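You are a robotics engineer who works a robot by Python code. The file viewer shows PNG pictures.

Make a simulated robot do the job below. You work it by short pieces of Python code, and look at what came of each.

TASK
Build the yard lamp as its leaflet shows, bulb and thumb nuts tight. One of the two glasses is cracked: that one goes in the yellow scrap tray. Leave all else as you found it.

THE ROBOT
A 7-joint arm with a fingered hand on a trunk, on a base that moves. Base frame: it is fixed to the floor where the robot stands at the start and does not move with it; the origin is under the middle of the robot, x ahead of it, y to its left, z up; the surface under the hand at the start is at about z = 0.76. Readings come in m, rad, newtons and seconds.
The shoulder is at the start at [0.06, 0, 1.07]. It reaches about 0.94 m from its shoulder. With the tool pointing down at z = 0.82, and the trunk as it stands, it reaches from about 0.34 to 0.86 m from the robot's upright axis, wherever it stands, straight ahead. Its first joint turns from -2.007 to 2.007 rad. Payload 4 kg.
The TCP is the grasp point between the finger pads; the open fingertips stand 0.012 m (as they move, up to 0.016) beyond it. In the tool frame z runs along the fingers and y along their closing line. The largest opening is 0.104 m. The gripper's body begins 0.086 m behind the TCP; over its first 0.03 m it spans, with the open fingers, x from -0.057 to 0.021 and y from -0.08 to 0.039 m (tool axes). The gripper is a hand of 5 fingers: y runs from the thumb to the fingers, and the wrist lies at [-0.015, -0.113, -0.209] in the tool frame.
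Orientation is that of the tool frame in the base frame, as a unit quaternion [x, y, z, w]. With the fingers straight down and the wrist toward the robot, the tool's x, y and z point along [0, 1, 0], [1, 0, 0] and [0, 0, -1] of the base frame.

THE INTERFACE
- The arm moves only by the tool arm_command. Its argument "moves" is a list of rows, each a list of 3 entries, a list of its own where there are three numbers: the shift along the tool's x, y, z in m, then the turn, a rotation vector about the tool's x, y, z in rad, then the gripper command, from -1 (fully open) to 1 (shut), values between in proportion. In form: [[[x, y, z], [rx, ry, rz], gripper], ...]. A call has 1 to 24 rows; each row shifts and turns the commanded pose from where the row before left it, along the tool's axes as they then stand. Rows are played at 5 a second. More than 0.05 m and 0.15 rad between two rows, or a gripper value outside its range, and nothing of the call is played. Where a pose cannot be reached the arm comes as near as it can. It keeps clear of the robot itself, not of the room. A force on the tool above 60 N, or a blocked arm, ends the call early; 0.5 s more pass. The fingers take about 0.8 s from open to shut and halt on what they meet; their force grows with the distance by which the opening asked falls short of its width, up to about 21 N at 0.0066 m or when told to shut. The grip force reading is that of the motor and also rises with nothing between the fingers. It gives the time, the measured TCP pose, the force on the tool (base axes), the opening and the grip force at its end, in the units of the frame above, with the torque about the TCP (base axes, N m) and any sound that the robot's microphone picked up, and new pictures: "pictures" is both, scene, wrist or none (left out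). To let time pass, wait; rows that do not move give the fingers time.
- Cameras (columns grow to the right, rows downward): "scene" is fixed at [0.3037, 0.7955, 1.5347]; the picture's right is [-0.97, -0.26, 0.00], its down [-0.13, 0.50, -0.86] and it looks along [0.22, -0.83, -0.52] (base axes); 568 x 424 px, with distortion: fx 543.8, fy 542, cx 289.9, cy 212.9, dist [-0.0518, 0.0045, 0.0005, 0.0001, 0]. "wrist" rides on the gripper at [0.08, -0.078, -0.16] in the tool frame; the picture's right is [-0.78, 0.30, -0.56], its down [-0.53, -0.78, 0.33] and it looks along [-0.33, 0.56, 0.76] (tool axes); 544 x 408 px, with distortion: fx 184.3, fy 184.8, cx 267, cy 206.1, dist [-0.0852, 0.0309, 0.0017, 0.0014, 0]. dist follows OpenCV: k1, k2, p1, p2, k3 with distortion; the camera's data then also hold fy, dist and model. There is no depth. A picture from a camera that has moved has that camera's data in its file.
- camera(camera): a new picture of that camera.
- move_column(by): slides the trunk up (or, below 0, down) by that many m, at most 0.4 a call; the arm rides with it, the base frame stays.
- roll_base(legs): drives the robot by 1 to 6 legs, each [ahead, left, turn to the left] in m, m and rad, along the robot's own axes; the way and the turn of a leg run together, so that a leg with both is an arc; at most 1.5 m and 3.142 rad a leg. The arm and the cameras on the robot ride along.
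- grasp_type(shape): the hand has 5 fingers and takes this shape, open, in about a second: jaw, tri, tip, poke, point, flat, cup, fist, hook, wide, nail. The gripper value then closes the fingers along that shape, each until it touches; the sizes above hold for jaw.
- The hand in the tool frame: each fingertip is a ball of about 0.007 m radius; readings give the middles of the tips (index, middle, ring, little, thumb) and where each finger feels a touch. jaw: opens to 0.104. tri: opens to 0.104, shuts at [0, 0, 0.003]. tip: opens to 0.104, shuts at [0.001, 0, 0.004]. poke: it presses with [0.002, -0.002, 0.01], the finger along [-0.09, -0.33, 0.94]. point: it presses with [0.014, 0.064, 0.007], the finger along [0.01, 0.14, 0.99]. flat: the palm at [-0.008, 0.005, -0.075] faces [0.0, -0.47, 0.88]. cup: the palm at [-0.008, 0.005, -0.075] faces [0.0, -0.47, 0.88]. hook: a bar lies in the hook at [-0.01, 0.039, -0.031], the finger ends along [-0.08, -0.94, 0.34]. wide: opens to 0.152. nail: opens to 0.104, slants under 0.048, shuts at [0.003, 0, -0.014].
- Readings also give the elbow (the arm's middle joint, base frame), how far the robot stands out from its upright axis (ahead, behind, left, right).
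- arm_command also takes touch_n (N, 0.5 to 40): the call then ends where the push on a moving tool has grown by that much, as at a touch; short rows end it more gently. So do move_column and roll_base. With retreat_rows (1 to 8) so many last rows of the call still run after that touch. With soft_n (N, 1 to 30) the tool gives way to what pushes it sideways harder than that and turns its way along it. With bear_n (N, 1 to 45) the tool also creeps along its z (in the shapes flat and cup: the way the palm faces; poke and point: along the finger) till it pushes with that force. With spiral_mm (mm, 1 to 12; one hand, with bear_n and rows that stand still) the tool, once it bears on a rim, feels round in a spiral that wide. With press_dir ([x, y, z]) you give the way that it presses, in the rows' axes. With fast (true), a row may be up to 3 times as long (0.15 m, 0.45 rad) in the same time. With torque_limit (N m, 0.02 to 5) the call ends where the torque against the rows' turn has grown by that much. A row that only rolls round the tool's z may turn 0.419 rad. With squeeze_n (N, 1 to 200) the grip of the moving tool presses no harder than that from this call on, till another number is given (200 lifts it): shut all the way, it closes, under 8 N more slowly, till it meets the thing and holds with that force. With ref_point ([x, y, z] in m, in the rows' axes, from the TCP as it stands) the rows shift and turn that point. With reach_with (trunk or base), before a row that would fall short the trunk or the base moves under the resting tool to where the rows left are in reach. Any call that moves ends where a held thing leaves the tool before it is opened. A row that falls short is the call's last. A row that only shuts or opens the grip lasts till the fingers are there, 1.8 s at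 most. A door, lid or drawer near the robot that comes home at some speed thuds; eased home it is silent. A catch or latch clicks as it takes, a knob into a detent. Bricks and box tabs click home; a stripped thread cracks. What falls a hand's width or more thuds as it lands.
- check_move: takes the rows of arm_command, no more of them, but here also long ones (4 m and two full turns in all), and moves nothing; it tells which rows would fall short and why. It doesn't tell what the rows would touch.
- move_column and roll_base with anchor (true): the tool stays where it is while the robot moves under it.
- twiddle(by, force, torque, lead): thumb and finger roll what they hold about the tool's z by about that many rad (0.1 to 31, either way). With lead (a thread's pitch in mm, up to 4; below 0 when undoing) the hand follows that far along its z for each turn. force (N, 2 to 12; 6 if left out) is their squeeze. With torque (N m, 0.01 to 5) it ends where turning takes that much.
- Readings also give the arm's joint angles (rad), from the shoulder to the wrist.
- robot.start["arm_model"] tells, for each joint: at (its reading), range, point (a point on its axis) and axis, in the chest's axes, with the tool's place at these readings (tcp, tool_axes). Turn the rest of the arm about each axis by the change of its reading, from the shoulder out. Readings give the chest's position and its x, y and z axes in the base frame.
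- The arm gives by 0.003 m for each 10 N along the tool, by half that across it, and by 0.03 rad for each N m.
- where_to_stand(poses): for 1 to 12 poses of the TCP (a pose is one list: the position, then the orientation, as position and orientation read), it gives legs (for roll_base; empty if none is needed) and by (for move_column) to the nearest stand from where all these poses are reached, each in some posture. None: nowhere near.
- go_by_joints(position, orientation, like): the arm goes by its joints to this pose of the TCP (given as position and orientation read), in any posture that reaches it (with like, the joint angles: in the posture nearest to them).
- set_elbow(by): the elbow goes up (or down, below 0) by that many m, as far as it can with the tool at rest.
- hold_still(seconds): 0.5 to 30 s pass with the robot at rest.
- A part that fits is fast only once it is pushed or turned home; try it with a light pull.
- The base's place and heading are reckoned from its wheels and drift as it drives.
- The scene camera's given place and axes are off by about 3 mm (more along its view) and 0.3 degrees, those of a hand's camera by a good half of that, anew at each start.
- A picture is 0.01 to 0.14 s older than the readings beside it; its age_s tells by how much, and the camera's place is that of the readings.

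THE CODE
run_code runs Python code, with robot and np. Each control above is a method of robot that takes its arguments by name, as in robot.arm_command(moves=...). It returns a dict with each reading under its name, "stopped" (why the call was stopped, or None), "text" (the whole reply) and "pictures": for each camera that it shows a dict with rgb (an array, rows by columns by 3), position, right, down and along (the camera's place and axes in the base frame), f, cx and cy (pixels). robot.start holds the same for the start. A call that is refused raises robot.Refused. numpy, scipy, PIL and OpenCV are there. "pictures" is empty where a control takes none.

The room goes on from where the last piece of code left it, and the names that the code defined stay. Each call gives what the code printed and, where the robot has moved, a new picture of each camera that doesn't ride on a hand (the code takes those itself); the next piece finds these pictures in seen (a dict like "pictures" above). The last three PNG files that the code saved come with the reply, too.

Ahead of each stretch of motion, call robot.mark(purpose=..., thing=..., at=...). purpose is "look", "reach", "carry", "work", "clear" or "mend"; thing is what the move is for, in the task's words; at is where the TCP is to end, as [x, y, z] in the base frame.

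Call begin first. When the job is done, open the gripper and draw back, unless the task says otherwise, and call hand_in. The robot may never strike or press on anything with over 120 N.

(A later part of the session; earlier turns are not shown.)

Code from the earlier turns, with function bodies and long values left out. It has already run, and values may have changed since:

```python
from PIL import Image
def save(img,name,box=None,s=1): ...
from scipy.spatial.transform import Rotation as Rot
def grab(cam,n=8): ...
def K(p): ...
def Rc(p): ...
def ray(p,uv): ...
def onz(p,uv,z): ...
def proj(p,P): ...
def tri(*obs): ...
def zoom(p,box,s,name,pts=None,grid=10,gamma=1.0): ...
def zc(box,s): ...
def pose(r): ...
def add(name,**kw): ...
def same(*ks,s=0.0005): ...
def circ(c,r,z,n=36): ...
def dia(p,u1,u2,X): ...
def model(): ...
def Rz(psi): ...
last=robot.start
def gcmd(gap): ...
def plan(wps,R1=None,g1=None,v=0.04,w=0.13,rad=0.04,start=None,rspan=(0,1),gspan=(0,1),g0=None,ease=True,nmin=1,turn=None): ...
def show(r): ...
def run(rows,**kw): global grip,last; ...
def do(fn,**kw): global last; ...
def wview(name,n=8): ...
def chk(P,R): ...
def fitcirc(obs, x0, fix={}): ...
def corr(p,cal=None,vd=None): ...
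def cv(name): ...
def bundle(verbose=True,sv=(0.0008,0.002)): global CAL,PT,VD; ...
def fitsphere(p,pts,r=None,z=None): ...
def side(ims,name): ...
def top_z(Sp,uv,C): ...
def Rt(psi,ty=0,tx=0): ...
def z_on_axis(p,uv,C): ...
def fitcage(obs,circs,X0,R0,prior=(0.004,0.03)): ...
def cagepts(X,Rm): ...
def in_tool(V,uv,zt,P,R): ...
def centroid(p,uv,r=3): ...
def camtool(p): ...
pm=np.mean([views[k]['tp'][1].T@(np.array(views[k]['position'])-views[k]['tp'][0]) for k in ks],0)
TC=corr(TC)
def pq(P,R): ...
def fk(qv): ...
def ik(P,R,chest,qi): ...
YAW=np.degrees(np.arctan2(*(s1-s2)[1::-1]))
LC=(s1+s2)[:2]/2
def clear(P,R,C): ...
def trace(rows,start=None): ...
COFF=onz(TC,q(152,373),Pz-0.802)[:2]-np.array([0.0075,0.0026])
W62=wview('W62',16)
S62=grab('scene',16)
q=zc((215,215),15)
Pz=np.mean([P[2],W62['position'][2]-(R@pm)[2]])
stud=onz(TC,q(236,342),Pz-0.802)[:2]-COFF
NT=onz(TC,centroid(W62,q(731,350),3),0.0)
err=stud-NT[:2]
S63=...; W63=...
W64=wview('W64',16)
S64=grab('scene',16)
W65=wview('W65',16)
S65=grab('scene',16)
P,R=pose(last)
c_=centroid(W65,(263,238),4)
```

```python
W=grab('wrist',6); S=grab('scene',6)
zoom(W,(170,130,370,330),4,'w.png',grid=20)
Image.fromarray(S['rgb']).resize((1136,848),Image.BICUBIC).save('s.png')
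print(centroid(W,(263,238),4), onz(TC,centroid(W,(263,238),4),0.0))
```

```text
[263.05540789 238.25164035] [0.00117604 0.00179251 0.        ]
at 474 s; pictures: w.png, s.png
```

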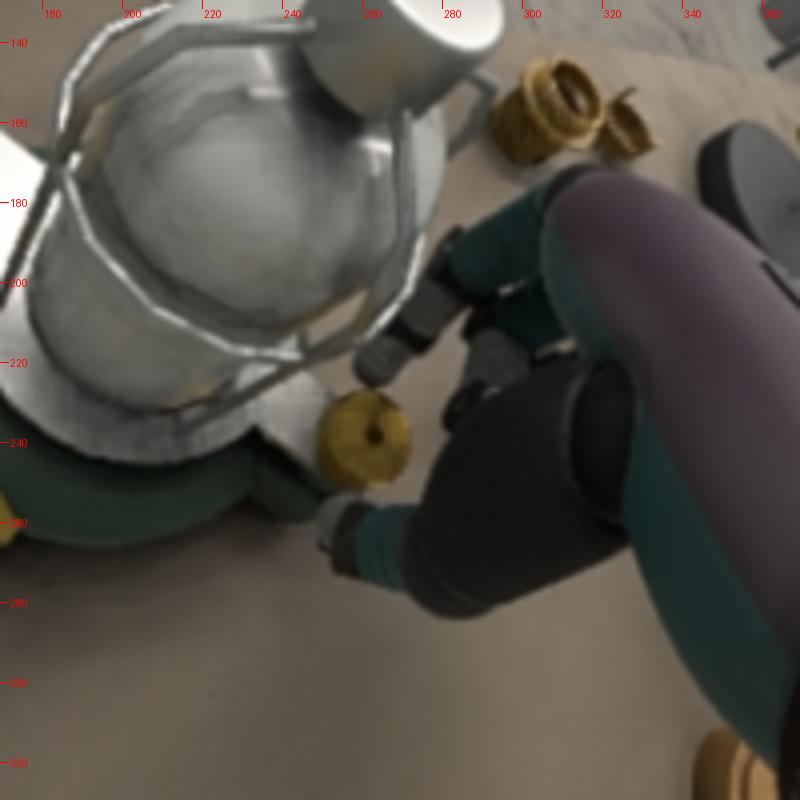

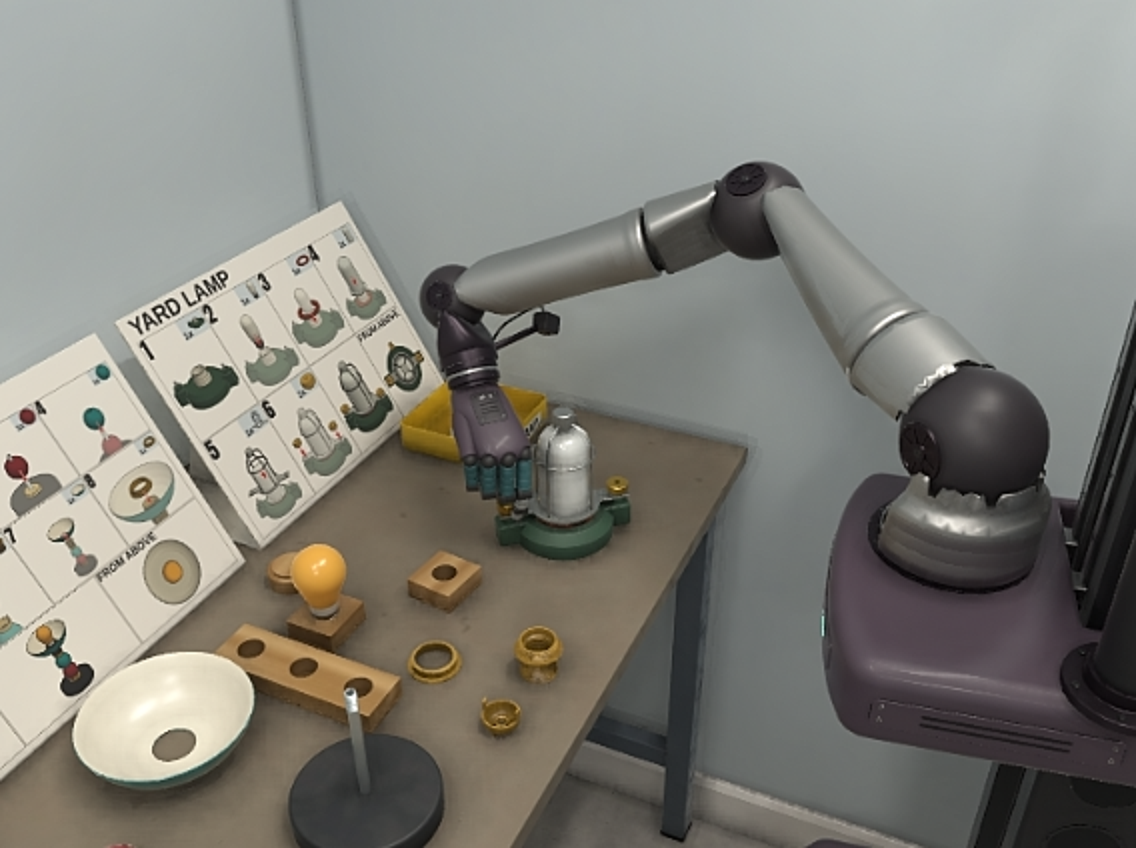

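```python
P,R=pose(last)
robot.mark(purpose='work',thing='thumb nut',at=[float(P[0]),float(P[1]),0.815])
run([[[0,0,0.0013],[0,0,0],gcmd(0.034)]])
r=do(robot.twiddle,by=9,force=7)
print(r['text'])
grip=gcmd(last['finger_gap'])
W=grab('wrist',6); S=grab('scene',6)
zoom(W,(170,130,370,330),4,'w.png',grid=20)
zoom(S,(225,185,335,295),8,'s.png',grid=20)
print(centroid(W,(263,238),4), onz(TC,centroid(W,(263,238),4),0.0))
```

```text
stopped: None | t 474.8 pos [0.6511, -0.1581, 0.8152] psi 129.0 z [ 0.003 -0.003 -1.   ] F [-0.5, 0.3, -0.6] M [0.01, -0.03, -0.01] gap 0.0323 gf 0.1
   fingertips: [[-0.0002, 0.0236, 0.0042], [-0.0093, -0.0045, -0.0469], [-0.025, -0.007, -0.0557], [-0.0362, -0.0081, -0.0623], [0.0001, -0.0248, 0.0022]] | joint angles: [0.894, 1.347, 1.04, 1.129, -0.595, 1.599, -2.251] | joints allow a turn about the tool's z of: [2.967, -1.047]
stopped: it turns too hard, or the strokes slip, at about 0.16 N m | t 486.0 pos [0.651, -0.1586, 0.815] psi 129.0 z [ 0.003 -0.003 -1.   ] F [-0.1, -0.1, 0.0] M [0.01, 0.0, -0.01] gap 0.0289 gf 0.2
   mean force: [0.19, -0.12, 0.18] | fingertips: [[-0.0014, 0.0227, 0.0034], [-0.0085, -0.0032, -0.0509], [-0.0246, -0.0059, -0.0589], [-0.0367, -0.0066, -0.0651], [0.0018, -0.0216, 0.0028]] | joint angles: [0.895, 1.349, 1.038, 1.129, -0.595, 1.599, -2.251] | fingers rolled: 2.723 | strokes: 4 | stopped: it turns too hard, or the strokes slip, at about 0.16 N m
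t: 486.0
position: [0.651, -0.1586, 0.815]
orientation: [-0.334, 0.942, -0.002, 0.001]
wrist_force: [-0.1, -0.1, 0.0]
mean force: [0.19, -0.12, 0.18]
moment: [0.01, 0.0, -0.01]
finger_gap: 0.0289
gripper_force: 0.2
shape: tip
fingertips: [[-0.0014, 0.0227, 0.0034], [-0.0085, -0.0032, -0.0509], [-0.0246, -0.0059, -0.0589], [-0.0367, -0.0066, -0.0651], [0.0018, -0.0216, 0.0028]]
joint angles: [0.895, 1.349, 1.038, 1.129, -0.595, 1.599, -2.251]
elbow: [0.4039, -0.2653, 1.1501]
trunk travel left (down, up): [-0.652, 0.338]
robot x, y, heading: [0.1311, -0.0027, 0.001]
stands out: [0.655, 0.276, 0.276, 0.346]
chest position: [0.132, -0.0009, 1.0727]
chest axes: [[1.0, 0.0029, -0.0017], [-0.0029, 1.0, 0.0006], [0.0017, -0.0006, 1.0]]
fingers rolled: 2.723
strokes: 4
stopped: it turns too hard, or the strokes slip, at about 0.16 N m
[263.22310661 238.10706197] [0.00104624 0.00203794 0.        ]
at 486 s; pictures: scene, w.png, s.png
```

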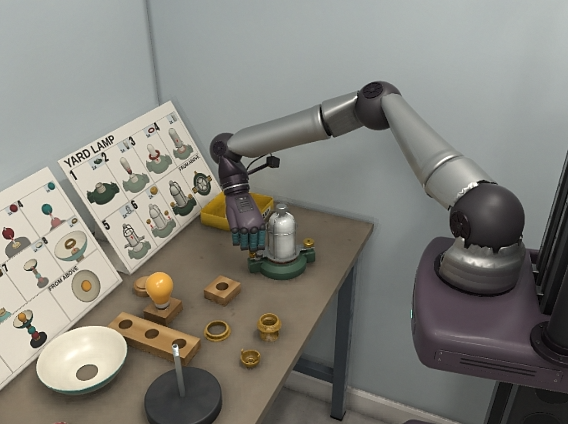

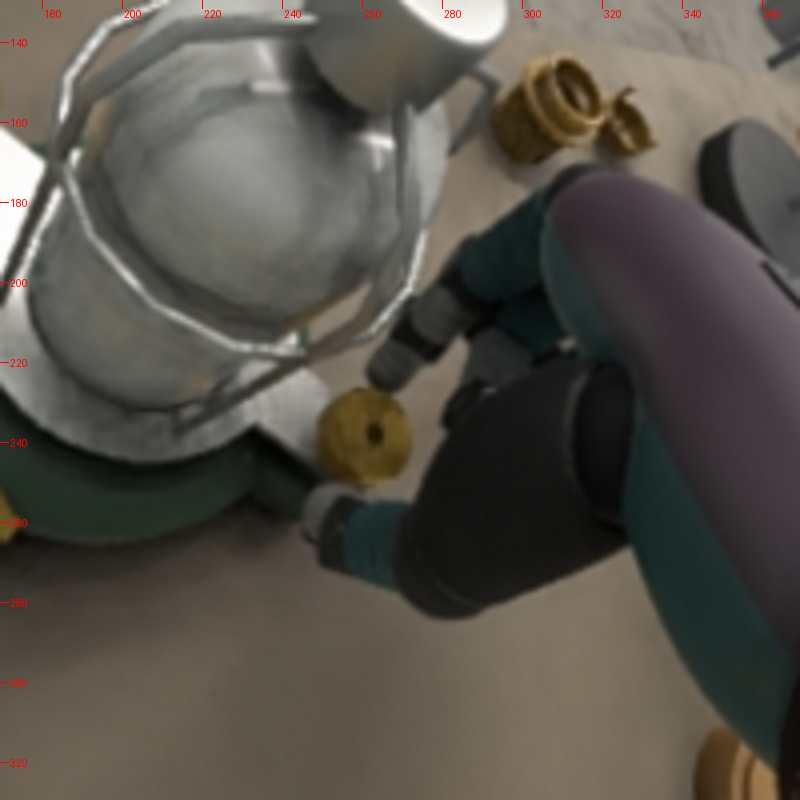

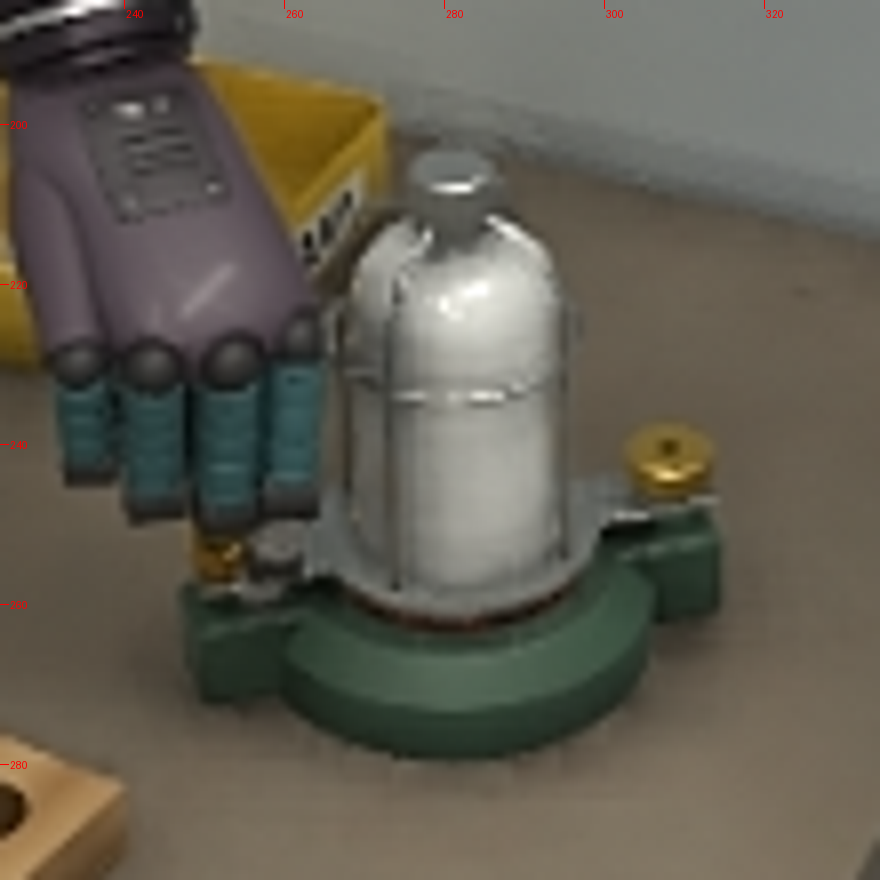

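```python
P,R=pose(last)
robot.mark(purpose='work',thing='thumb nut',at=[float(P[0]),float(P[1]),0.815])
run([[[-0.0002,0.0004,0],[0,0,0],1.0]],squeeze_n=17)
print(last['text'])
W=grab('wrist',4)
zoom(W,(170,130,370,330),4,'w.png',grid=20)
print(centroid(W,(263,238),4), onz(TC,centroid(W,(263,238),4),0.0))
```

```text
stopped: None | t 487.1 pos [0.6512, -0.158, 0.8147] psi 129.0 z [ 0.003 -0.003 -1.   ] F [0.6, 0.6, 0.0] M [0.01, 0.02, -0.04] gap 0.02 gf 17.5
   fingertips: [[0.0009, 0.0167, 0.0039], [-0.0088, -0.0038, -0.051], [-0.0255, -0.0068, -0.0593], [-0.0368, -0.008, -0.0647], [-0.0003, -0.0182, 0.0024]] | touch: [[0.0012, 0.0127, 0.0032], -, -, -, [0.0001, -0.0128, 0.0036]] | joint angles: [0.894, 1.349, 1.038, 1.129, -0.595, 1.599, -2.251] | joints allow a turn about the tool's z of: [2.967, -1.047]
t: 487.1
position: [0.6512, -0.158, 0.8147]
orientation: [-0.334, 0.942, -0.002, 0.001]
wrist_force: [0.6, 0.6, 0.0]
moment: [0.01, 0.02, -0.04]
finger_gap: 0.02
gripper_force: 17.5
shape: tip
fingertips: [[0.0009, 0.0167, 0.0039], [-0.0088, -0.0038, -0.051], [-0.0255, -0.0068, -0.0593], [-0.0368, -0.008, -0.0647], [-0.0003, -0.0182, 0.0024]]
touch: [[0.0012, 0.0127, 0.0032], -, -, -, [0.0001, -0.0128, 0.0036]]
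joint angles: [0.894, 1.349, 1.038, 1.129, -0.595, 1.599, -2.251]
elbow: [0.408, -0.2686, 1.1496]
joints allow a turn about the tool's z of: [2.967, -1.047]
trunk travel left (down, up): [-0.652, 0.338]
robot x, y, heading: [0.1311, -0.0027, 0.001]
stands out: [0.656, 0.276, 0.276, 0.346]
chest position: [0.1321, -0.0007, 1.0727]
chest axes: [[1.0, 0.0032, -0.0018], [-0.0032, 1.0, 0.0006], [0.0018, -0.0005, 1.0]]
[262.83063955 238.14197802] [0.00146714 0.00176583 0.        ]
at 487 s; pictures: scene, w.png
```

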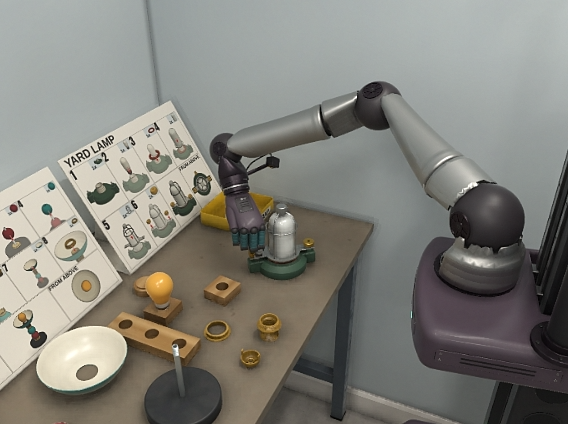

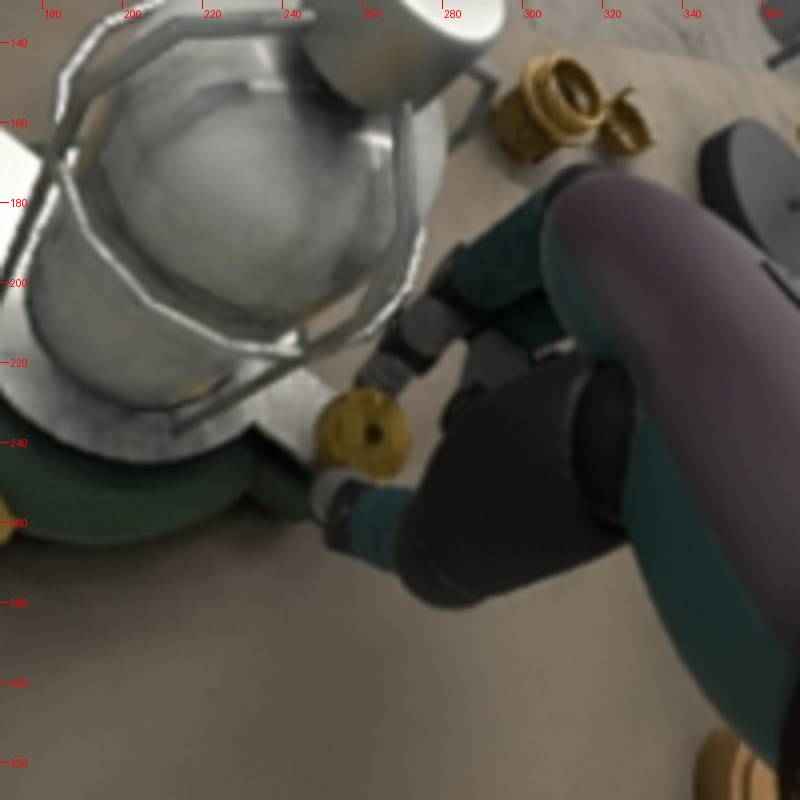

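```python
run([[[0,0,0],[0,0,0.02],1.0]]*15,torque_limit=0.18,ref_point=[0.0005,-0.0005,0])
print(last['text'])
W2=grab('wrist',4); S2=grab('scene',4)
zoom(W2,(170,130,370,330),4,'w.png',grid=20)
zoom(S2,(225,185,335,295),8,'s.png',grid=20)
print(centroid(W2,(263,238),4), onz(TC,centroid(W2,(263,238),4),0.0))
```

```text
stopped: stopped in row 14: the torque grew by the amount asked; the commanded pose is now the measured one | t 492.7 pos [0.6498, -0.1572, 0.8148] psi 115.1 z [-0.002  0.002 -1.   ] F [1.3, -1.1, -0.1] M [-0.01, -0.02, 0.19] gap 0.0185 gf 17.0
   fingertips: [[0.0021, 0.0154, 0.0039], [-0.0089, -0.0031, -0.0588], [-0.0248, -0.0041, -0.065], [-0.036, -0.0049, -0.0704], [-0.0003, -0.0182, 0.0024]] | touch: [[0.0009, 0.0118, 0.0042], -, -, -, [0.0011, -0.014, 0.0034]] | joint angles: [0.958, 1.332, 1.035, 1.185, -0.517, 1.473, -2.08] | joints allow a turn about the tool's z of: [2.793, -1.396] | stopped in row 14: the torque grew by the amount asked; the commanded pose is now the measured one
t: 492.7
position: [0.6498, -0.1572, 0.8148]
orientation: [-0.217, 0.976, 0.001, -0.001]
wrist_force: [1.3, -1.1, -0.1]
moment: [-0.01, -0.02, 0.19]
finger_gap: 0.0185
gripper_force: 17.0
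shape: tip
fingertips: [[0.0021, 0.0154, 0.0039], [-0.0089, -0.0031, -0.0588], [-0.0248, -0.0041, -0.065], [-0.036, -0.0049, -0.0704], [-0.0003, -0.0182, 0.0024]]
touch: [[0.0009, 0.0118, 0.0042], -, -, -, [0.0011, -0.014, 0.0034]]
joint angles: [0.958, 1.332, 1.035, 1.185, -0.517, 1.473, -2.08]
elbow: [0.3886, -0.2812, 1.1561]
joints allow a turn about the tool's z of: [2.793, -1.396]
trunk travel left (down, up): [-0.652, 0.338]
robot x, y, heading: [0.1311, -0.0027, 0.001]
stands out: [0.634, 0.276, 0.276, 0.356]
chest position: [0.1321, -0.001, 1.0727]
chest axes: [[1.0, 0.0032, -0.0018], [-0.0032, 1.0, 0.0008], [0.0018, -0.0008, 1.0]]
stopped in row 14: the torque grew by the amount asked; the commanded pose is now the measured one
[262.3889928  238.11608443] [0.00196457 0.00152526 0.        ]
at 493 s; pictures: scene, w.png, s.png
```

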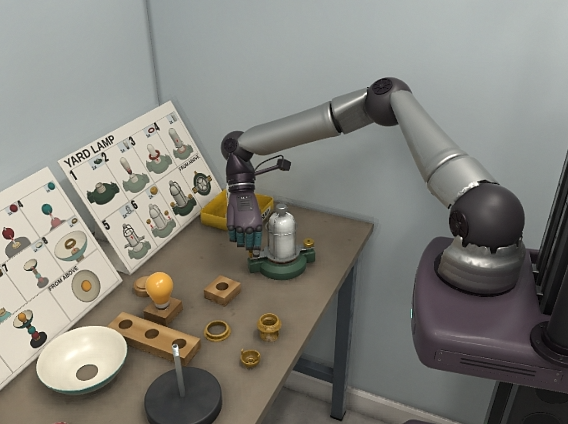

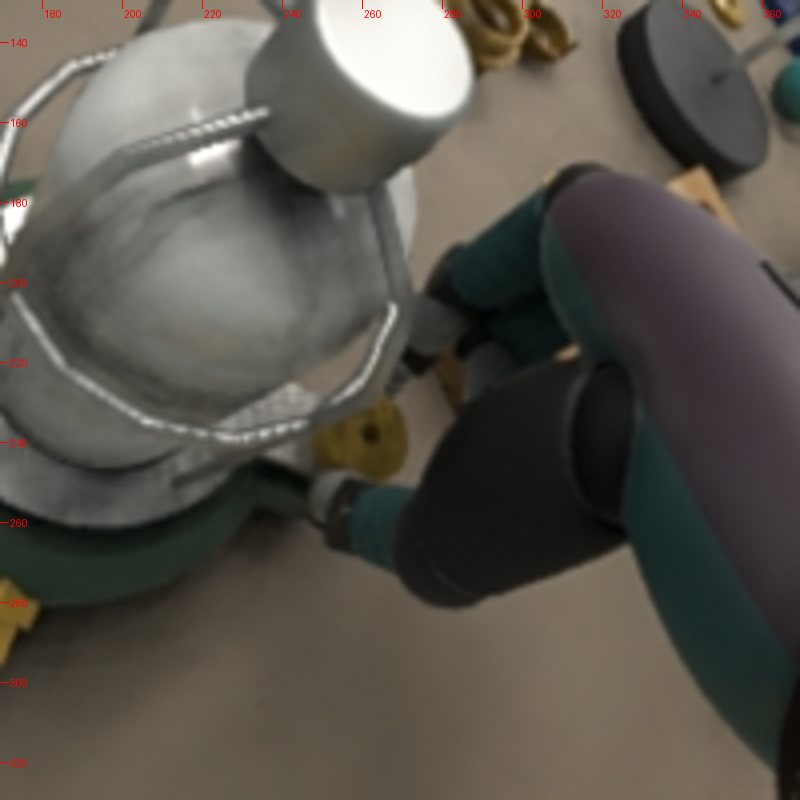

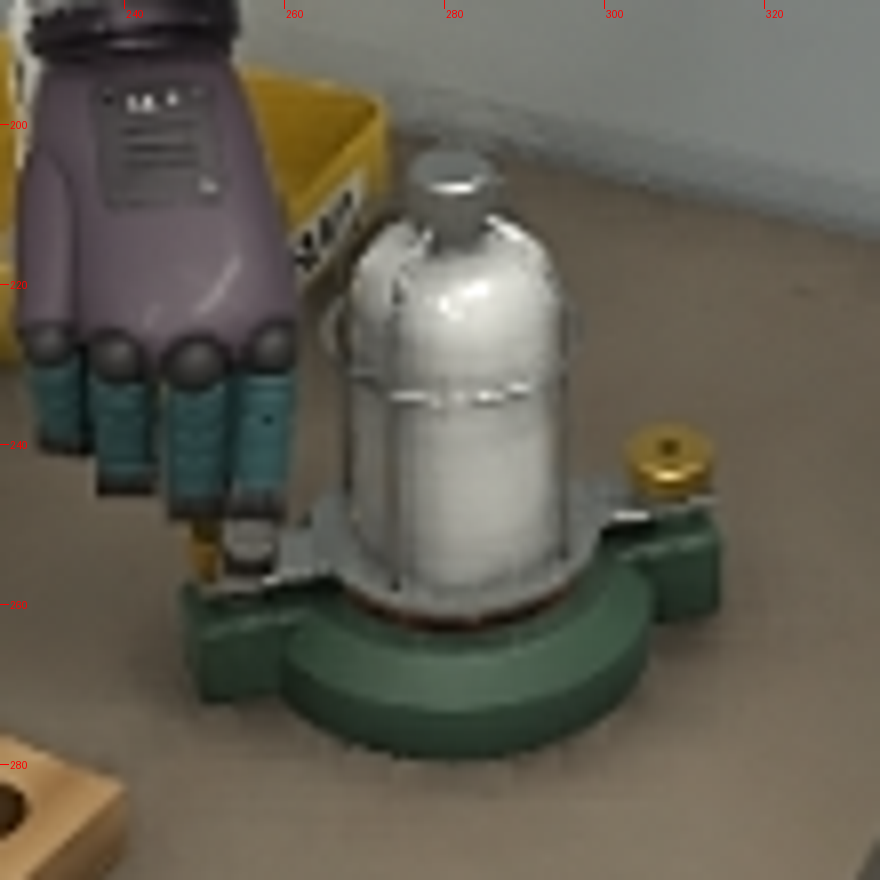

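```python
P,R=pose(last)
C0=np.array([0.565,-0.190]); th=np.radians(81-YAW)
def R2(a): return np.array([[np.cos(a),-np.sin(a)],[np.sin(a),np.cos(a)]])
Q=np.linalg.solve(np.eye(2)-R2(th), C0-R2(th)@LC); print('pole',Q)
N0=LC+0.0655*np.array([np.cos(np.radians(YAW)),np.sin(np.radians(YAW))]); print('nut',N0,P)
def arc_rows(P,R,Q,th,extra,n):
    wts=np.ones(n); wts[0]=.3; wts[1]=.7; wts[-1]=.3; wts[-2]=.7
    u=np.cumsum(wts)/wts.sum(); rows=[]; Pp,Rp=P,R; poses=[]
    for i,t in enumerate(u):
        a=th*t; e=extra*min(1,(i+1)/3)
        Pn=np.r_[Q+R2(a)@(P[:2]-Q),P[2]]; Rn=Rot.from_rotvec([0,0,a+e]).as_matrix()@R
        rows.append([(Rp.T@(Pn-Pp)).tolist(),Rot.from_matrix(Rp.T@Rn).as_rotvec().tolist(),1.0]); Pp,Rp=Pn,Rn; poses.append((Pn,Rn,Q+R2(a)@(LC-Q)))
    return rows,poses
rows,poses=arc_rows(P,R,Q,th,0.09,20)
print(robot.check_move(moves=rows)['text'])
print(poses[-1][0],[clear(*p) for p in poses[::4]])
try: print(trace(rows))
except Exception as e: print(e)
Sc=cv('S')
for nm,uv,z in (('block',(222,287),0.785),('orange bulb',(159,287),0.86),('ring',(217,330),0.77),('socket',(269,322),0.79)): print(nm,onz(Sc,uv,z))
print(robot.start['arm_model'])
```

```text
pole [ 0.57779605 -0.22680565]
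nut [ 0.65138873 -0.15685773] [ 0.6498 -0.1572  0.8148]
every row is in reach
fingertips at the last pose, as now bent (base frame): [[0.56, -0.124, 0.811], [0.581, -0.117, 0.874], [0.585, -0.102, 0.88], [0.589, -0.09, 0.885], [0.593, -0.13, 0.812]]
[ 0.57443513 -0.12671459  0.8148    ] [(0.007, 8), (0.007, 8), (0.007, 8), (0.007, 8), (0.007, 8)]
[(array([ 0.64882332, -0.15620365,  0.8148    ]), array([[-0.88630565, -0.46309426, -0.00245118],
       [-0.46309826,  0.88630582,  0.00141222],
       [ 0.00151851,  0.00238679, -0.999996  ]])), (array([ 0.64649113, -0.15393246,  0.8148    ]), array([[-0.85564663, -0.51755426, -0.00253461],
       [-0.51755824,  0.85564706,  0.00125634],
       [ 0.00151851,  0.00238679, -0.999996  ]])), (array([ 0.64303414, -0.15082206,  0.8148    ]), array([[-0.8136251 , -0.58138396, -0.00262315],
       [-0.58138789,  0.81362583,  0.00105912],
       [ 0.00151851,  0.00238679, -0.999996  ]])), (array([ 0.63943649, -0.14787548,  0.8148    ]), array([[-7.85758687e-01, -6.18527412e-01, -2.66948771e-03],
       [-6.18531309e-01,  7.85759596e-01,  9.36207372e-04],
       [ 1.51850566e-03,  2.38679480e-03, -9.99995999e-01]])), (array([ 0.63570593, -0.1450991 ,  0.8148    ]), array([[-7.56198036e-01, -6.54337212e-01, -2.71007050e-03],
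       [-6.54341062e-01,  7.56199125e-01,  8.11274780e-04],
       [ 1.51850566e-03,  2.38679480e-03, -9.99995999e-01]])), (array([ 0.63185051, -0.14249888,  0.8148    ]), array([[-7.25006889e-01, -6.88736145e-01, -2.74480990e-03],
       [-6.88739941e-01,  7.25008156e-01,  6.84592937e-04],
       [ 1.51850566e-03,  2.38679480e-03, -9.99995999e-01]])), (array([ 0.62787854, -0.14008045,  0.8148    ]), array([[-6.92252500e-01, -7.21650043e-01, -2.77363101e-03],
       [-7.21653775e-01,  6.92253941e-01,  5.56434992e-04],
       [ 1.51850566e-03,  2.38679480e-03, -9.99995999e-01]])), (array([ 0.62379857, -0.13784901,  0.8148    ]), array([[-6.58005493e-01, -7.53007936e-01, -2.79647168e-03],
       [-7.53011597e-01,  6.58007106e-01,  4.27077276e-04],
       [ 1.51850566e-03,  2.38679480e-03, -9.99995999e-01]])), (array([ 0.61961942, -0.13580938,  0.8148    ]), array([[-6.22339710e-01, -7.82742212e-01, -2.81328267e-03],
       [-7.82745795e-01,  6.22341492e-01,  2.96798705e-04],
       [ 1.51850566e-03,  2.38679480e-03, -9.99995999e-01]])), (array([ 0.6153501 , -0.13396595,  0.8148    ]), array([[-5.85332055e-01, -8.10788758e-01, -2.82402773e-03],
       [-8.10792254e-01,  5.85334001e-01,  1.65880185e-04],
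       [ 1.51850566e-03,  2.38679480e-03, -9.99995999e-01]])), (array([ 0.61099979, -0.1323227 ,  0.8148    ]), array([[-5.47062320e-01, -8.37087102e-01, -2.82868369e-03],
       [-8.37090504e-01,  5.47064427e-01,  3.46039983e-05],
       [ 1.51850566e-03,  2.38679480e-03, -9.99995999e-01]])), (array([ 0.6065779 , -0.13088318,  0.8148    ]), array([[-5.07613023e-01, -8.61580539e-01, -2.82724052e-03],
       [-8.61583840e-01,  5.07615285e-01, -9.67468010e-05],
       [ 1.51850566e-03,  2.38679480e-03, -9.99995999e-01]])), (array([ 0.60209394, -0.12965048,  0.8148    ]), array([[-4.67069224e-01, -8.84216257e-01, -2.81970131e-03],
       [-8.84219449e-01,  4.67071637e-01, -2.27888997e-04],
       [ 1.51850566e-03,  2.38679480e-03, -9.99995999e-01]])), (array([ 0.5975576 , -0.12862726,  0.8148    ]), array([[-4.25518341e-01, -9.04945450e-01, -2.80608234e-03],
       [-9.04948526e-01,  4.25520900e-01, -3.58539825e-04],
       [ 1.51850566e-03,  2.38679480e-03, -9.99995999e-01]])), (array([ 0.59297865, -0.12781573,  0.8148    ]), array([[-3.83049966e-01, -9.23723421e-01, -2.78641295e-03],
       [-9.23726376e-01,  3.83052665e-01, -4.88417577e-04],
       [ 1.51850566e-03,  2.38679480e-03, -9.99995999e-01]])), (array([ 0.58836696, -0.12721764,  0.8148    ]), array([[-3.39755668e-01, -9.40509683e-01, -2.76073558e-03],
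       [-9.40512509e-01,  3.39758501e-01, -6.17242216e-04],
       [ 1.51850566e-03,  2.38679480e-03, -9.99995999e-01]])), (array([ 0.58373247, -0.12683428,  0.8148    ]), array([[-2.95728798e-01, -9.55268041e-01, -2.72910557e-03],
       [-9.55270733e-01,  2.95731758e-01, -7.44735972e-04],
       [ 1.51850566e-03,  2.38679480e-03, -9.99995999e-01]])), (array([ 0.57908519, -0.12666648,  0.8148    ]), array([[-2.51064284e-01, -9.67966673e-01, -2.69159113e-03],
       [-9.67969225e-01,  2.51067366e-01, -8.70623947e-04],
       [ 1.51850566e-03,  2.38679480e-03, -9.99995999e-01]])), (array([ 0.57582984, -0.12667748,  0.8148    ]), array([[-2.19471248e-01, -9.75615337e-01, -2.66187260e-03],
       [-9.75617787e-01,  2.19474412e-01, -9.57644579e-04],
       [ 1.51850566e-03,  2.38679480e-03, -9.99995999e-01]])), (array([ 0.57443513, -0.12671459,  0.8148    ]), array([[-2.05858431e-01, -9.78578200e-01, -2.64827315e-03],
       [-9.78580605e-01,  2.05861629e-01, -9.94634704e-04],
       [ 1.51850566e-03,  2.38679480e-03, -9.99995999e-01]]))]
block [ 0.68912402 -0.04821717  0.785     ]
orange bulb [0.76976204 0.06938619 0.86      ]
ring [0.65709661 0.06445462 0.77      ]
socket [0.5568581  0.03514639 0.79      ]
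{'at': [0.66567, 0.44244, 0.05131, 1.91358, 0.97669, 0.4119, -1.4652], 'range': [[-1.95477, 1.95477], [-0.31416, 2.70526], [-2.56563, 2.56563], [0.03491, 2.6529], [-2.86234, 2.86234], [-2.00713, 2.00713], [-3.00197, 3.00197]], 'point': [[0.0589, 0.0002, -0.0998], [0.0588, 0.0002, 0.0002], [0.0941, -0.0276, 0.0951], [0.1763, -0.0923, 0.3166], [0.242, -0.1369, 0.2376], [0.3814, -0.2317, 0.0696], [0.4236, -0.2317, 0.0137]], 'axis': [[0.0011, -0.0002, -1.0], [0.6176, 0.7865, 0.0006], [0.3358, -0.2643, 0.9041], [0.5803, 0.8141, 0.0225], [0.5859, -0.3982, -0.7058], [0.7935, 0.1054, 0.5993], [0.6027, -0.0002, -0.798]], 'slides': [False, False, False, False, False, False, False], 'tcp': [0.4951, -0.2168, -0.1395], 'tool_axes': [[0.0, 1.0, -0.0002], [1.0, 0.0, 0.0011], [0.0011, -0.0002, -1.0]]}
at 493 s; pictures: scene
```

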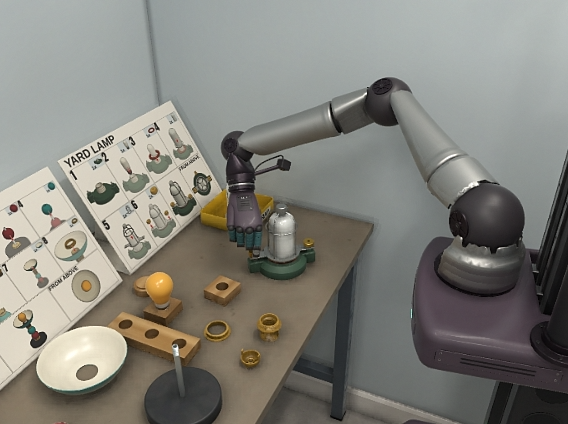

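```python
robot.mark(purpose='mend',thing='yard lamp',at=[0.574,-0.127,0.815])
r=run(rows[:8],touch_n=14)
W3=grab('wrist',4); S3=grab('scene',4)
zoom(W3,(170,130,370,330),4,'w.png',grid=20)
zoom(S3,(225,185,335,295),8,'s.png',grid=20)
print(centroid(W3,(263,238),4), onz(TC,centroid(W3,(263,238),4),0.0))
```

```text
stopped: None | t 494.9 pos [0.6272, -0.1403, 0.8132] psi 138.4 z [ 0.003 -0.003 -1.   ] F [6.6, -7.0, 0.9] M [-0.05, 0.0, 0.01] gap 0.018 gf 16.9
   fingertips: [[0.0012, 0.0121, 0.0037], [-0.0097, -0.0021, -0.0584], [-0.0248, -0.0041, -0.065], [-0.036, -0.0049, -0.0704], [0.0048, -0.0203, 0.003]] | touch: [[-0.0008, 0.008, 0.0035], -, -, -, [0.0034, -0.0148, 0.0028]] | joint angles: [0.897, 1.309, 1.03, 1.25, -0.628, 1.592, -2.323] | joints allow a turn about the tool's z of: [6.283, -1.047]
[263.38324712 238.99110454] [0.00052706 0.00125486 0.        ]
at 495 s; pictures: scene, w.png, s.png
```

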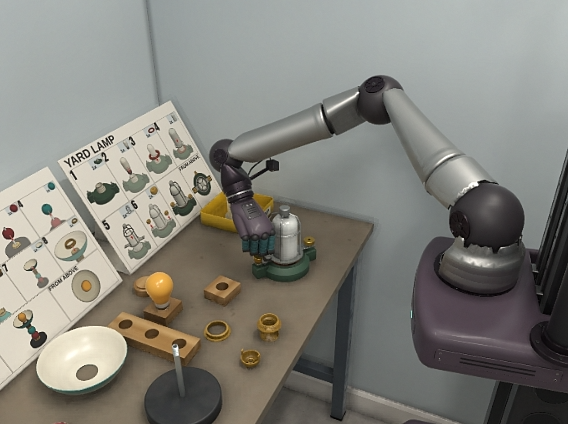

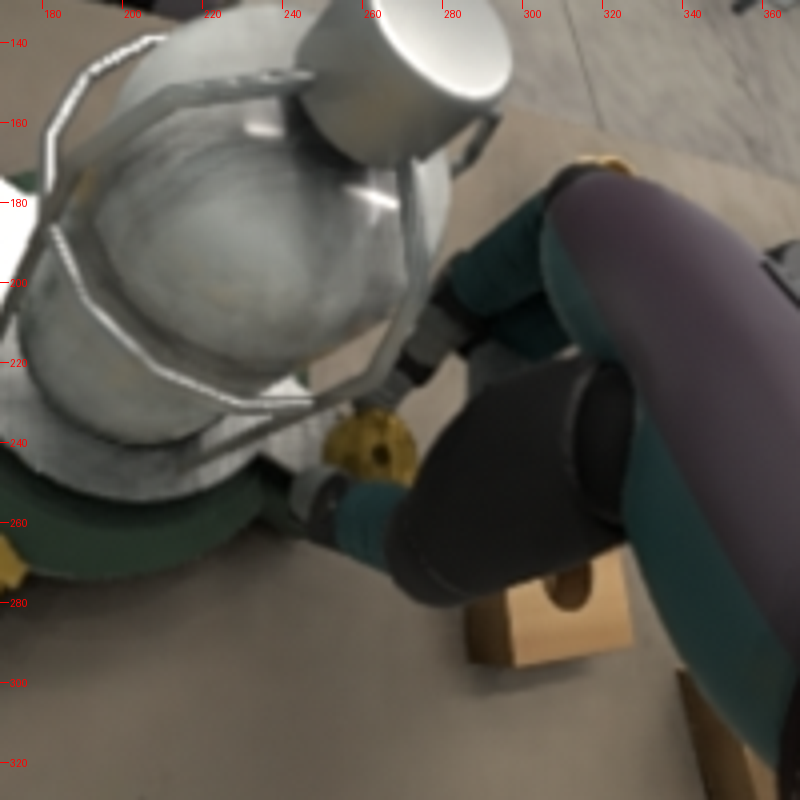

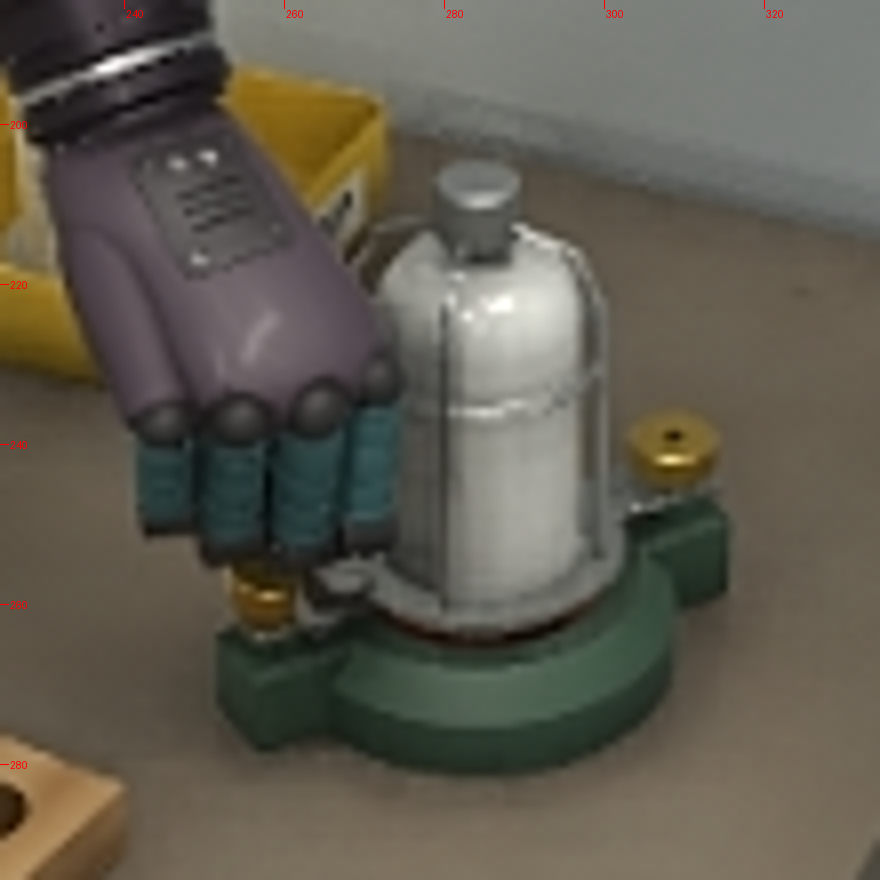

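```python
Sc=cv('S')
P,R=pose(last)
n2=onz(Sc,centroid(S3,(308.3,238.6),2),0.815); n2b=onz(Sc,centroid(S2,(307.8,239.9),2),0.815)
print(n2,n2b)
c=centroid(W3,(264,242.5),3); t=onz(TC,c,-0.001); print(c,t)
n1=P+R@t; print(n1,np.degrees(np.arctan2(*(n1-n2)[[1,0]])),(n1+n2)/2,np.linalg.norm((n1-n2)[:2]))
zoom(W3,(235,215,295,275),12,'w.png',grid=10)
```

```text
[ 0.54138398 -0.23421559  0.815     ] [ 0.54134582 -0.22845965  0.815     ]
[264.7902499  243.28126539] [-0.00215768 -0.00262715 -0.001     ]
[ 0.63059367 -0.14042707  0.81421213] 46.43330783358722 [ 0.58598882 -0.18732133  0.81460606] 0.12943977625395334
at 495 s; pictures: w.png
```

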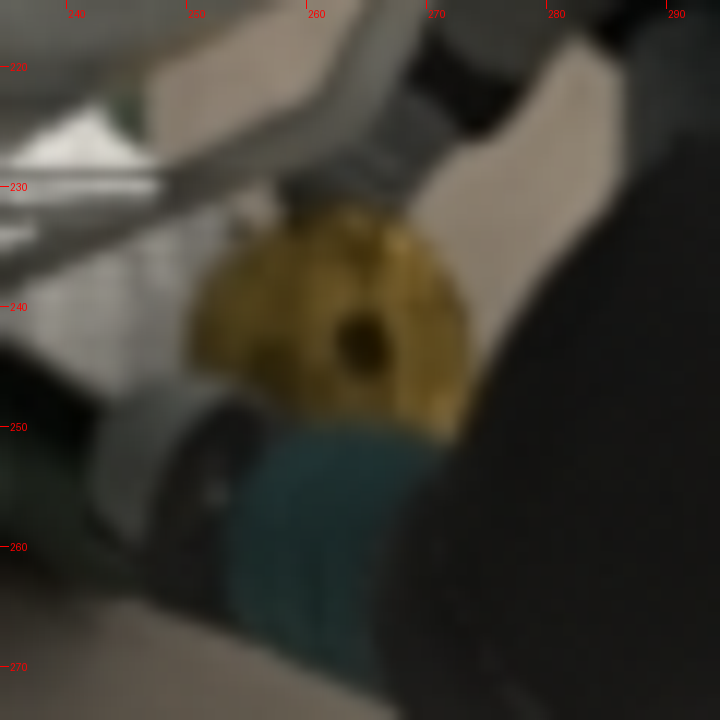

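```python
LC=((n1+n2)/2)[:2]; YAW=float(np.degrees(np.arctan2(*(n1-n2)[[1,0]])))
robot.mark(purpose='mend',thing='yard lamp',at=[0.579,-0.114,0.815])
run([[[-0.001,-0.002,0],[0,0,0],gcmd(0.034)],[[-0.0027,-0.0015,0],[0,0,0],gcmd(0.034)],[[0,0,0],[0,0,0],gcmd(0.034)]],squeeze_n=8)
W4=grab('wrist',3); c=centroid(W4,(263,239),4); t=onz(TC,c,0.0); print(c,t)
zoom(W4,(170,130,370,330),4,'w.png',grid=20)
```

```text
stopped: None | t 496.2 pos [0.6294, -0.1368, 0.815] psi 138.4 z [-0.002 -0.001 -1.   ] F [-0.1, -0.6, 0.1] M [0.02, -0.02, 0.03] gap 0.0343 gf 0.0
   fingertips: [[-0.0009, 0.0249, 0.0034], [-0.01, -0.0038, -0.0481], [-0.0247, -0.0066, -0.0591], [-0.0363, -0.0074, -0.0634], [-0.0001, -0.026, 0.003]] | joint angles: [0.885, 1.314, 1.03, 1.236, -0.621, 1.599, -2.321] | joints allow a turn about the tool's z of: [6.283, -1.047]
[260.97138589 239.42196988] [ 0.00301175 -0.00060803  0.        ]
at 496 s; pictures: scene, w.png
```

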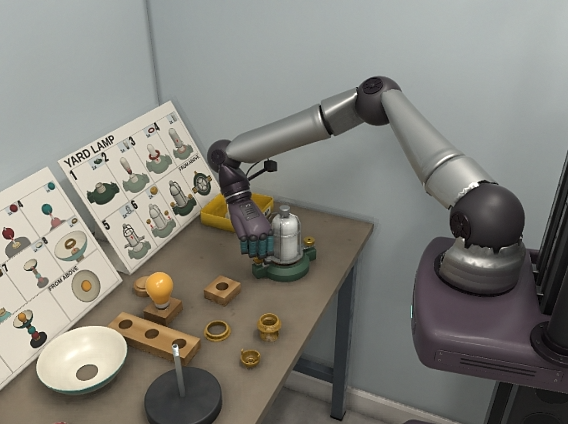

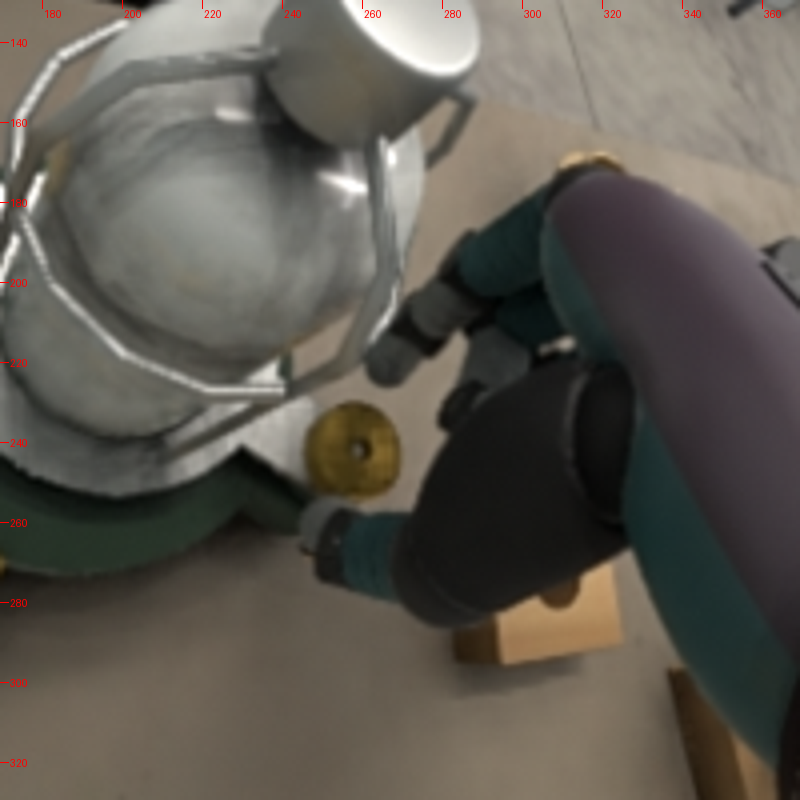

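```python
t=onz(TC,(259.8,241.6),0.0); print(t)
P,R=pose(last)
dx=float(t[0]-0.0017)
run([[[dx,-0.001,0],[0,0,0],1.0]],squeeze_n=8)
P,R=pose(last)
Q2=LC-0.035*np.array([np.cos(np.radians(YAW)),np.sin(np.radians(YAW))])
rows,poses=arc_rows(P,R,Q2,np.radians(33),0.0,14)
print(poses[-1][0],robot.check_move(moves=rows)['text'])
robot.mark(purpose='mend',thing='yard lamp',at=[float(x) for x in poses[-1][0]])
r=run(rows,touch_n=15)
W5=grab('wrist',4); S5=grab('scene',4)
zoom(W5,(170,130,370,330),4,'w.png',grid=20)
zoom(S5,(225,185,335,295),8,'s.png',grid=20)
```

```text
[ 0.00344127 -0.00341151  0.        ]
stopped: None | t 497.0 pos [0.6285, -0.14, 0.8151] psi 138.4 z [-0.002 -0.001 -1.   ] F [-1.0, 0.9, 1.2] M [-0.02, 0.0, 0.0] gap 0.0199 gf 2.8
   fingertips: [[0.0003, 0.014, 0.0049], [-0.0089, -0.004, -0.0466], [-0.0239, -0.0071, -0.0554], [-0.036, -0.0082, -0.0621], [-0.0005, -0.0244, 0.0032]] | touch: [[0.0005, 0.0078, 0.0056], -, -, -, -] | joint angles: [0.888, 1.312, 1.028, 1.236, -0.621, 1.602, -2.327] | joints allow a turn about the tool's z of: [6.283, -1.047]
[ 0.57816501 -0.11543465  0.8151    ] every row is in reach
fingertips at the last pose, as now bent (base frame): [[0.566, -0.112, 0.81], [0.585, -0.106, 0.862], [0.59, -0.09, 0.87], [0.593, -0.08, 0.877], [0.605, -0.118, 0.812]]
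stopped: None | t 500.4 pos [0.5827, -0.1161, 0.8156] psi 171.6 z [ 0.005 -0.006 -1.   ] F [6.5, -1.8, 0.0] M [0.0, -0.02, -0.01] gap 0.0198 gf 8.2
   fingertips: [[0.0011, 0.0086, 0.0037], [-0.0072, -0.0037, -0.0579], [-0.0251, -0.0046, -0.0649], [-0.0369, -0.0061, -0.07], [-0.0004, -0.0269, 0.003]] | touch: [[0.0004, 0.0044, 0.0036], -, -, -, [0.0002, -0.0206, 0.0032]] | joint angles: [0.852, 1.251, 1.04, 1.478, -0.824, 1.655, -2.616] | joints allow a turn about the tool's z of: [6.283, -0.698]
at 500 s; pictures: scene, w.png, s.png
```

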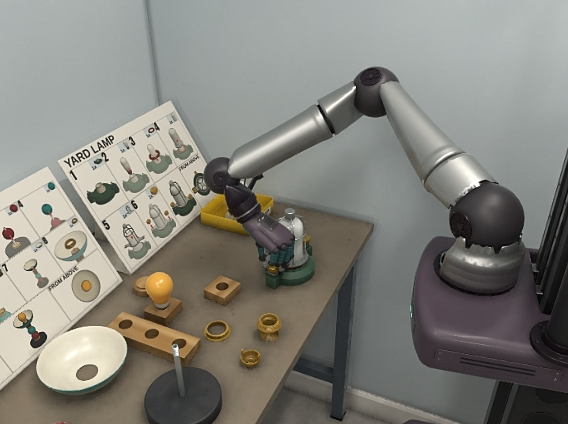

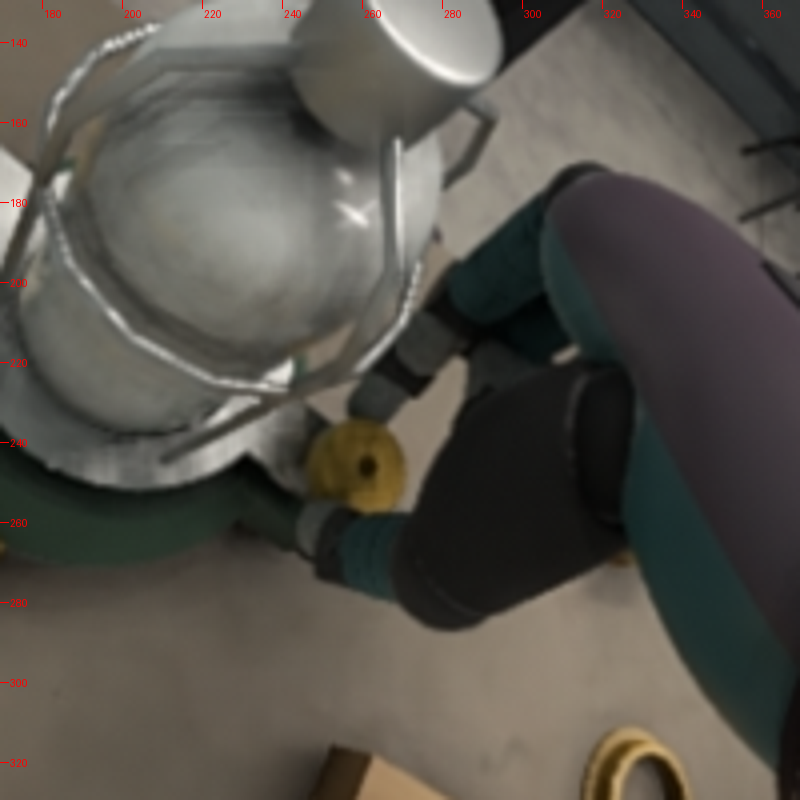

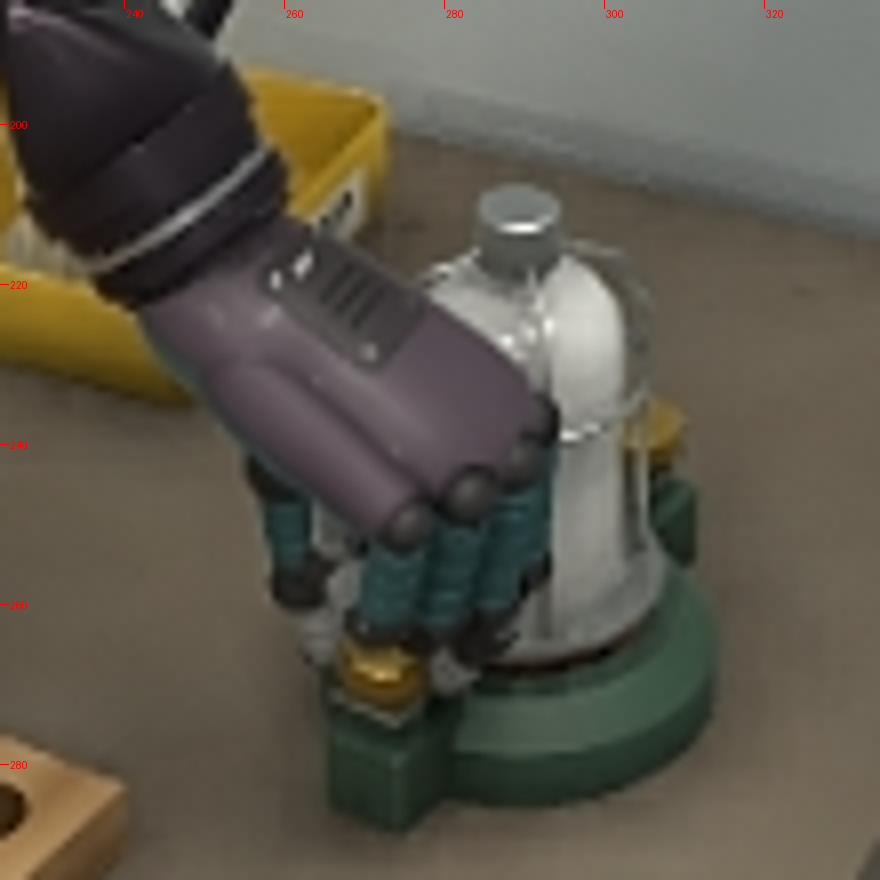

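```python
P,R=pose(last)
t=onz(TC,centroid(W5,(261,246),3),0.0); print(t)
n1=P+R@t; n2=onz(Sc,(305.8,236.3),0.815); print(n1,n2,np.degrees(np.arctan2(*(n1-n2)[[1,0]])),(n1+n2)/2)
robot.mark(purpose='work',thing='thumb nut',at=[float(n1[0]),float(n1[1]),0.815])
dy=float(t[1]-0.0015-0.001)
run([[[float(t[0]-0.0014),dy*0.5,0],[0,0,0],1.0],[[0,dy*0.5,0],[0,0,0],1.0],[[0,0,0],[0,0,0],1.0]],squeeze_n=17)
W6=grab('wrist',3); print(onz(TC,centroid(W6,(263,238),4),0.0))
zoom(W6,(170,130,370,330),4,'w.png',grid=20)
```

```text
[-2.39702407e-06 -7.16135682e-03  0.00000000e+00]
[ 0.5897841  -0.11714821  0.81564338] [ 0.55085732 -0.24431382  0.815     ] 72.98008282107811 [ 0.57032071 -0.18073101  0.81532169]
stopped: None | t 501.5 pos [0.5875, -0.1164, 0.8147] psi 171.6 z [-0.006 -0.005 -1.   ] F [-4.3, -5.1, 0.5] M [0.0, 0.06, 0.09] gap 0.0169 gf 16.8
   fingertips: [[0.0, 0.0135, 0.0046], [-0.0072, -0.0037, -0.0579], [-0.0251, -0.0046, -0.0649], [-0.0369, -0.0061, -0.07], [0.0014, -0.0204, 0.003]] | touch: [[-0.0013, 0.0104, 0.0039], -, -, -, [0.0, -0.0148, 0.0037]] | joint angles: [0.831, 1.262, 1.033, 1.438, -0.82, 1.676, -2.628] | joints allow a turn about the tool's z of: [6.283, -0.698]
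[1.22211709e-03 6.41020451e-04 2.77555756e-17]
at 502 s; pictures: scene, w.png
```

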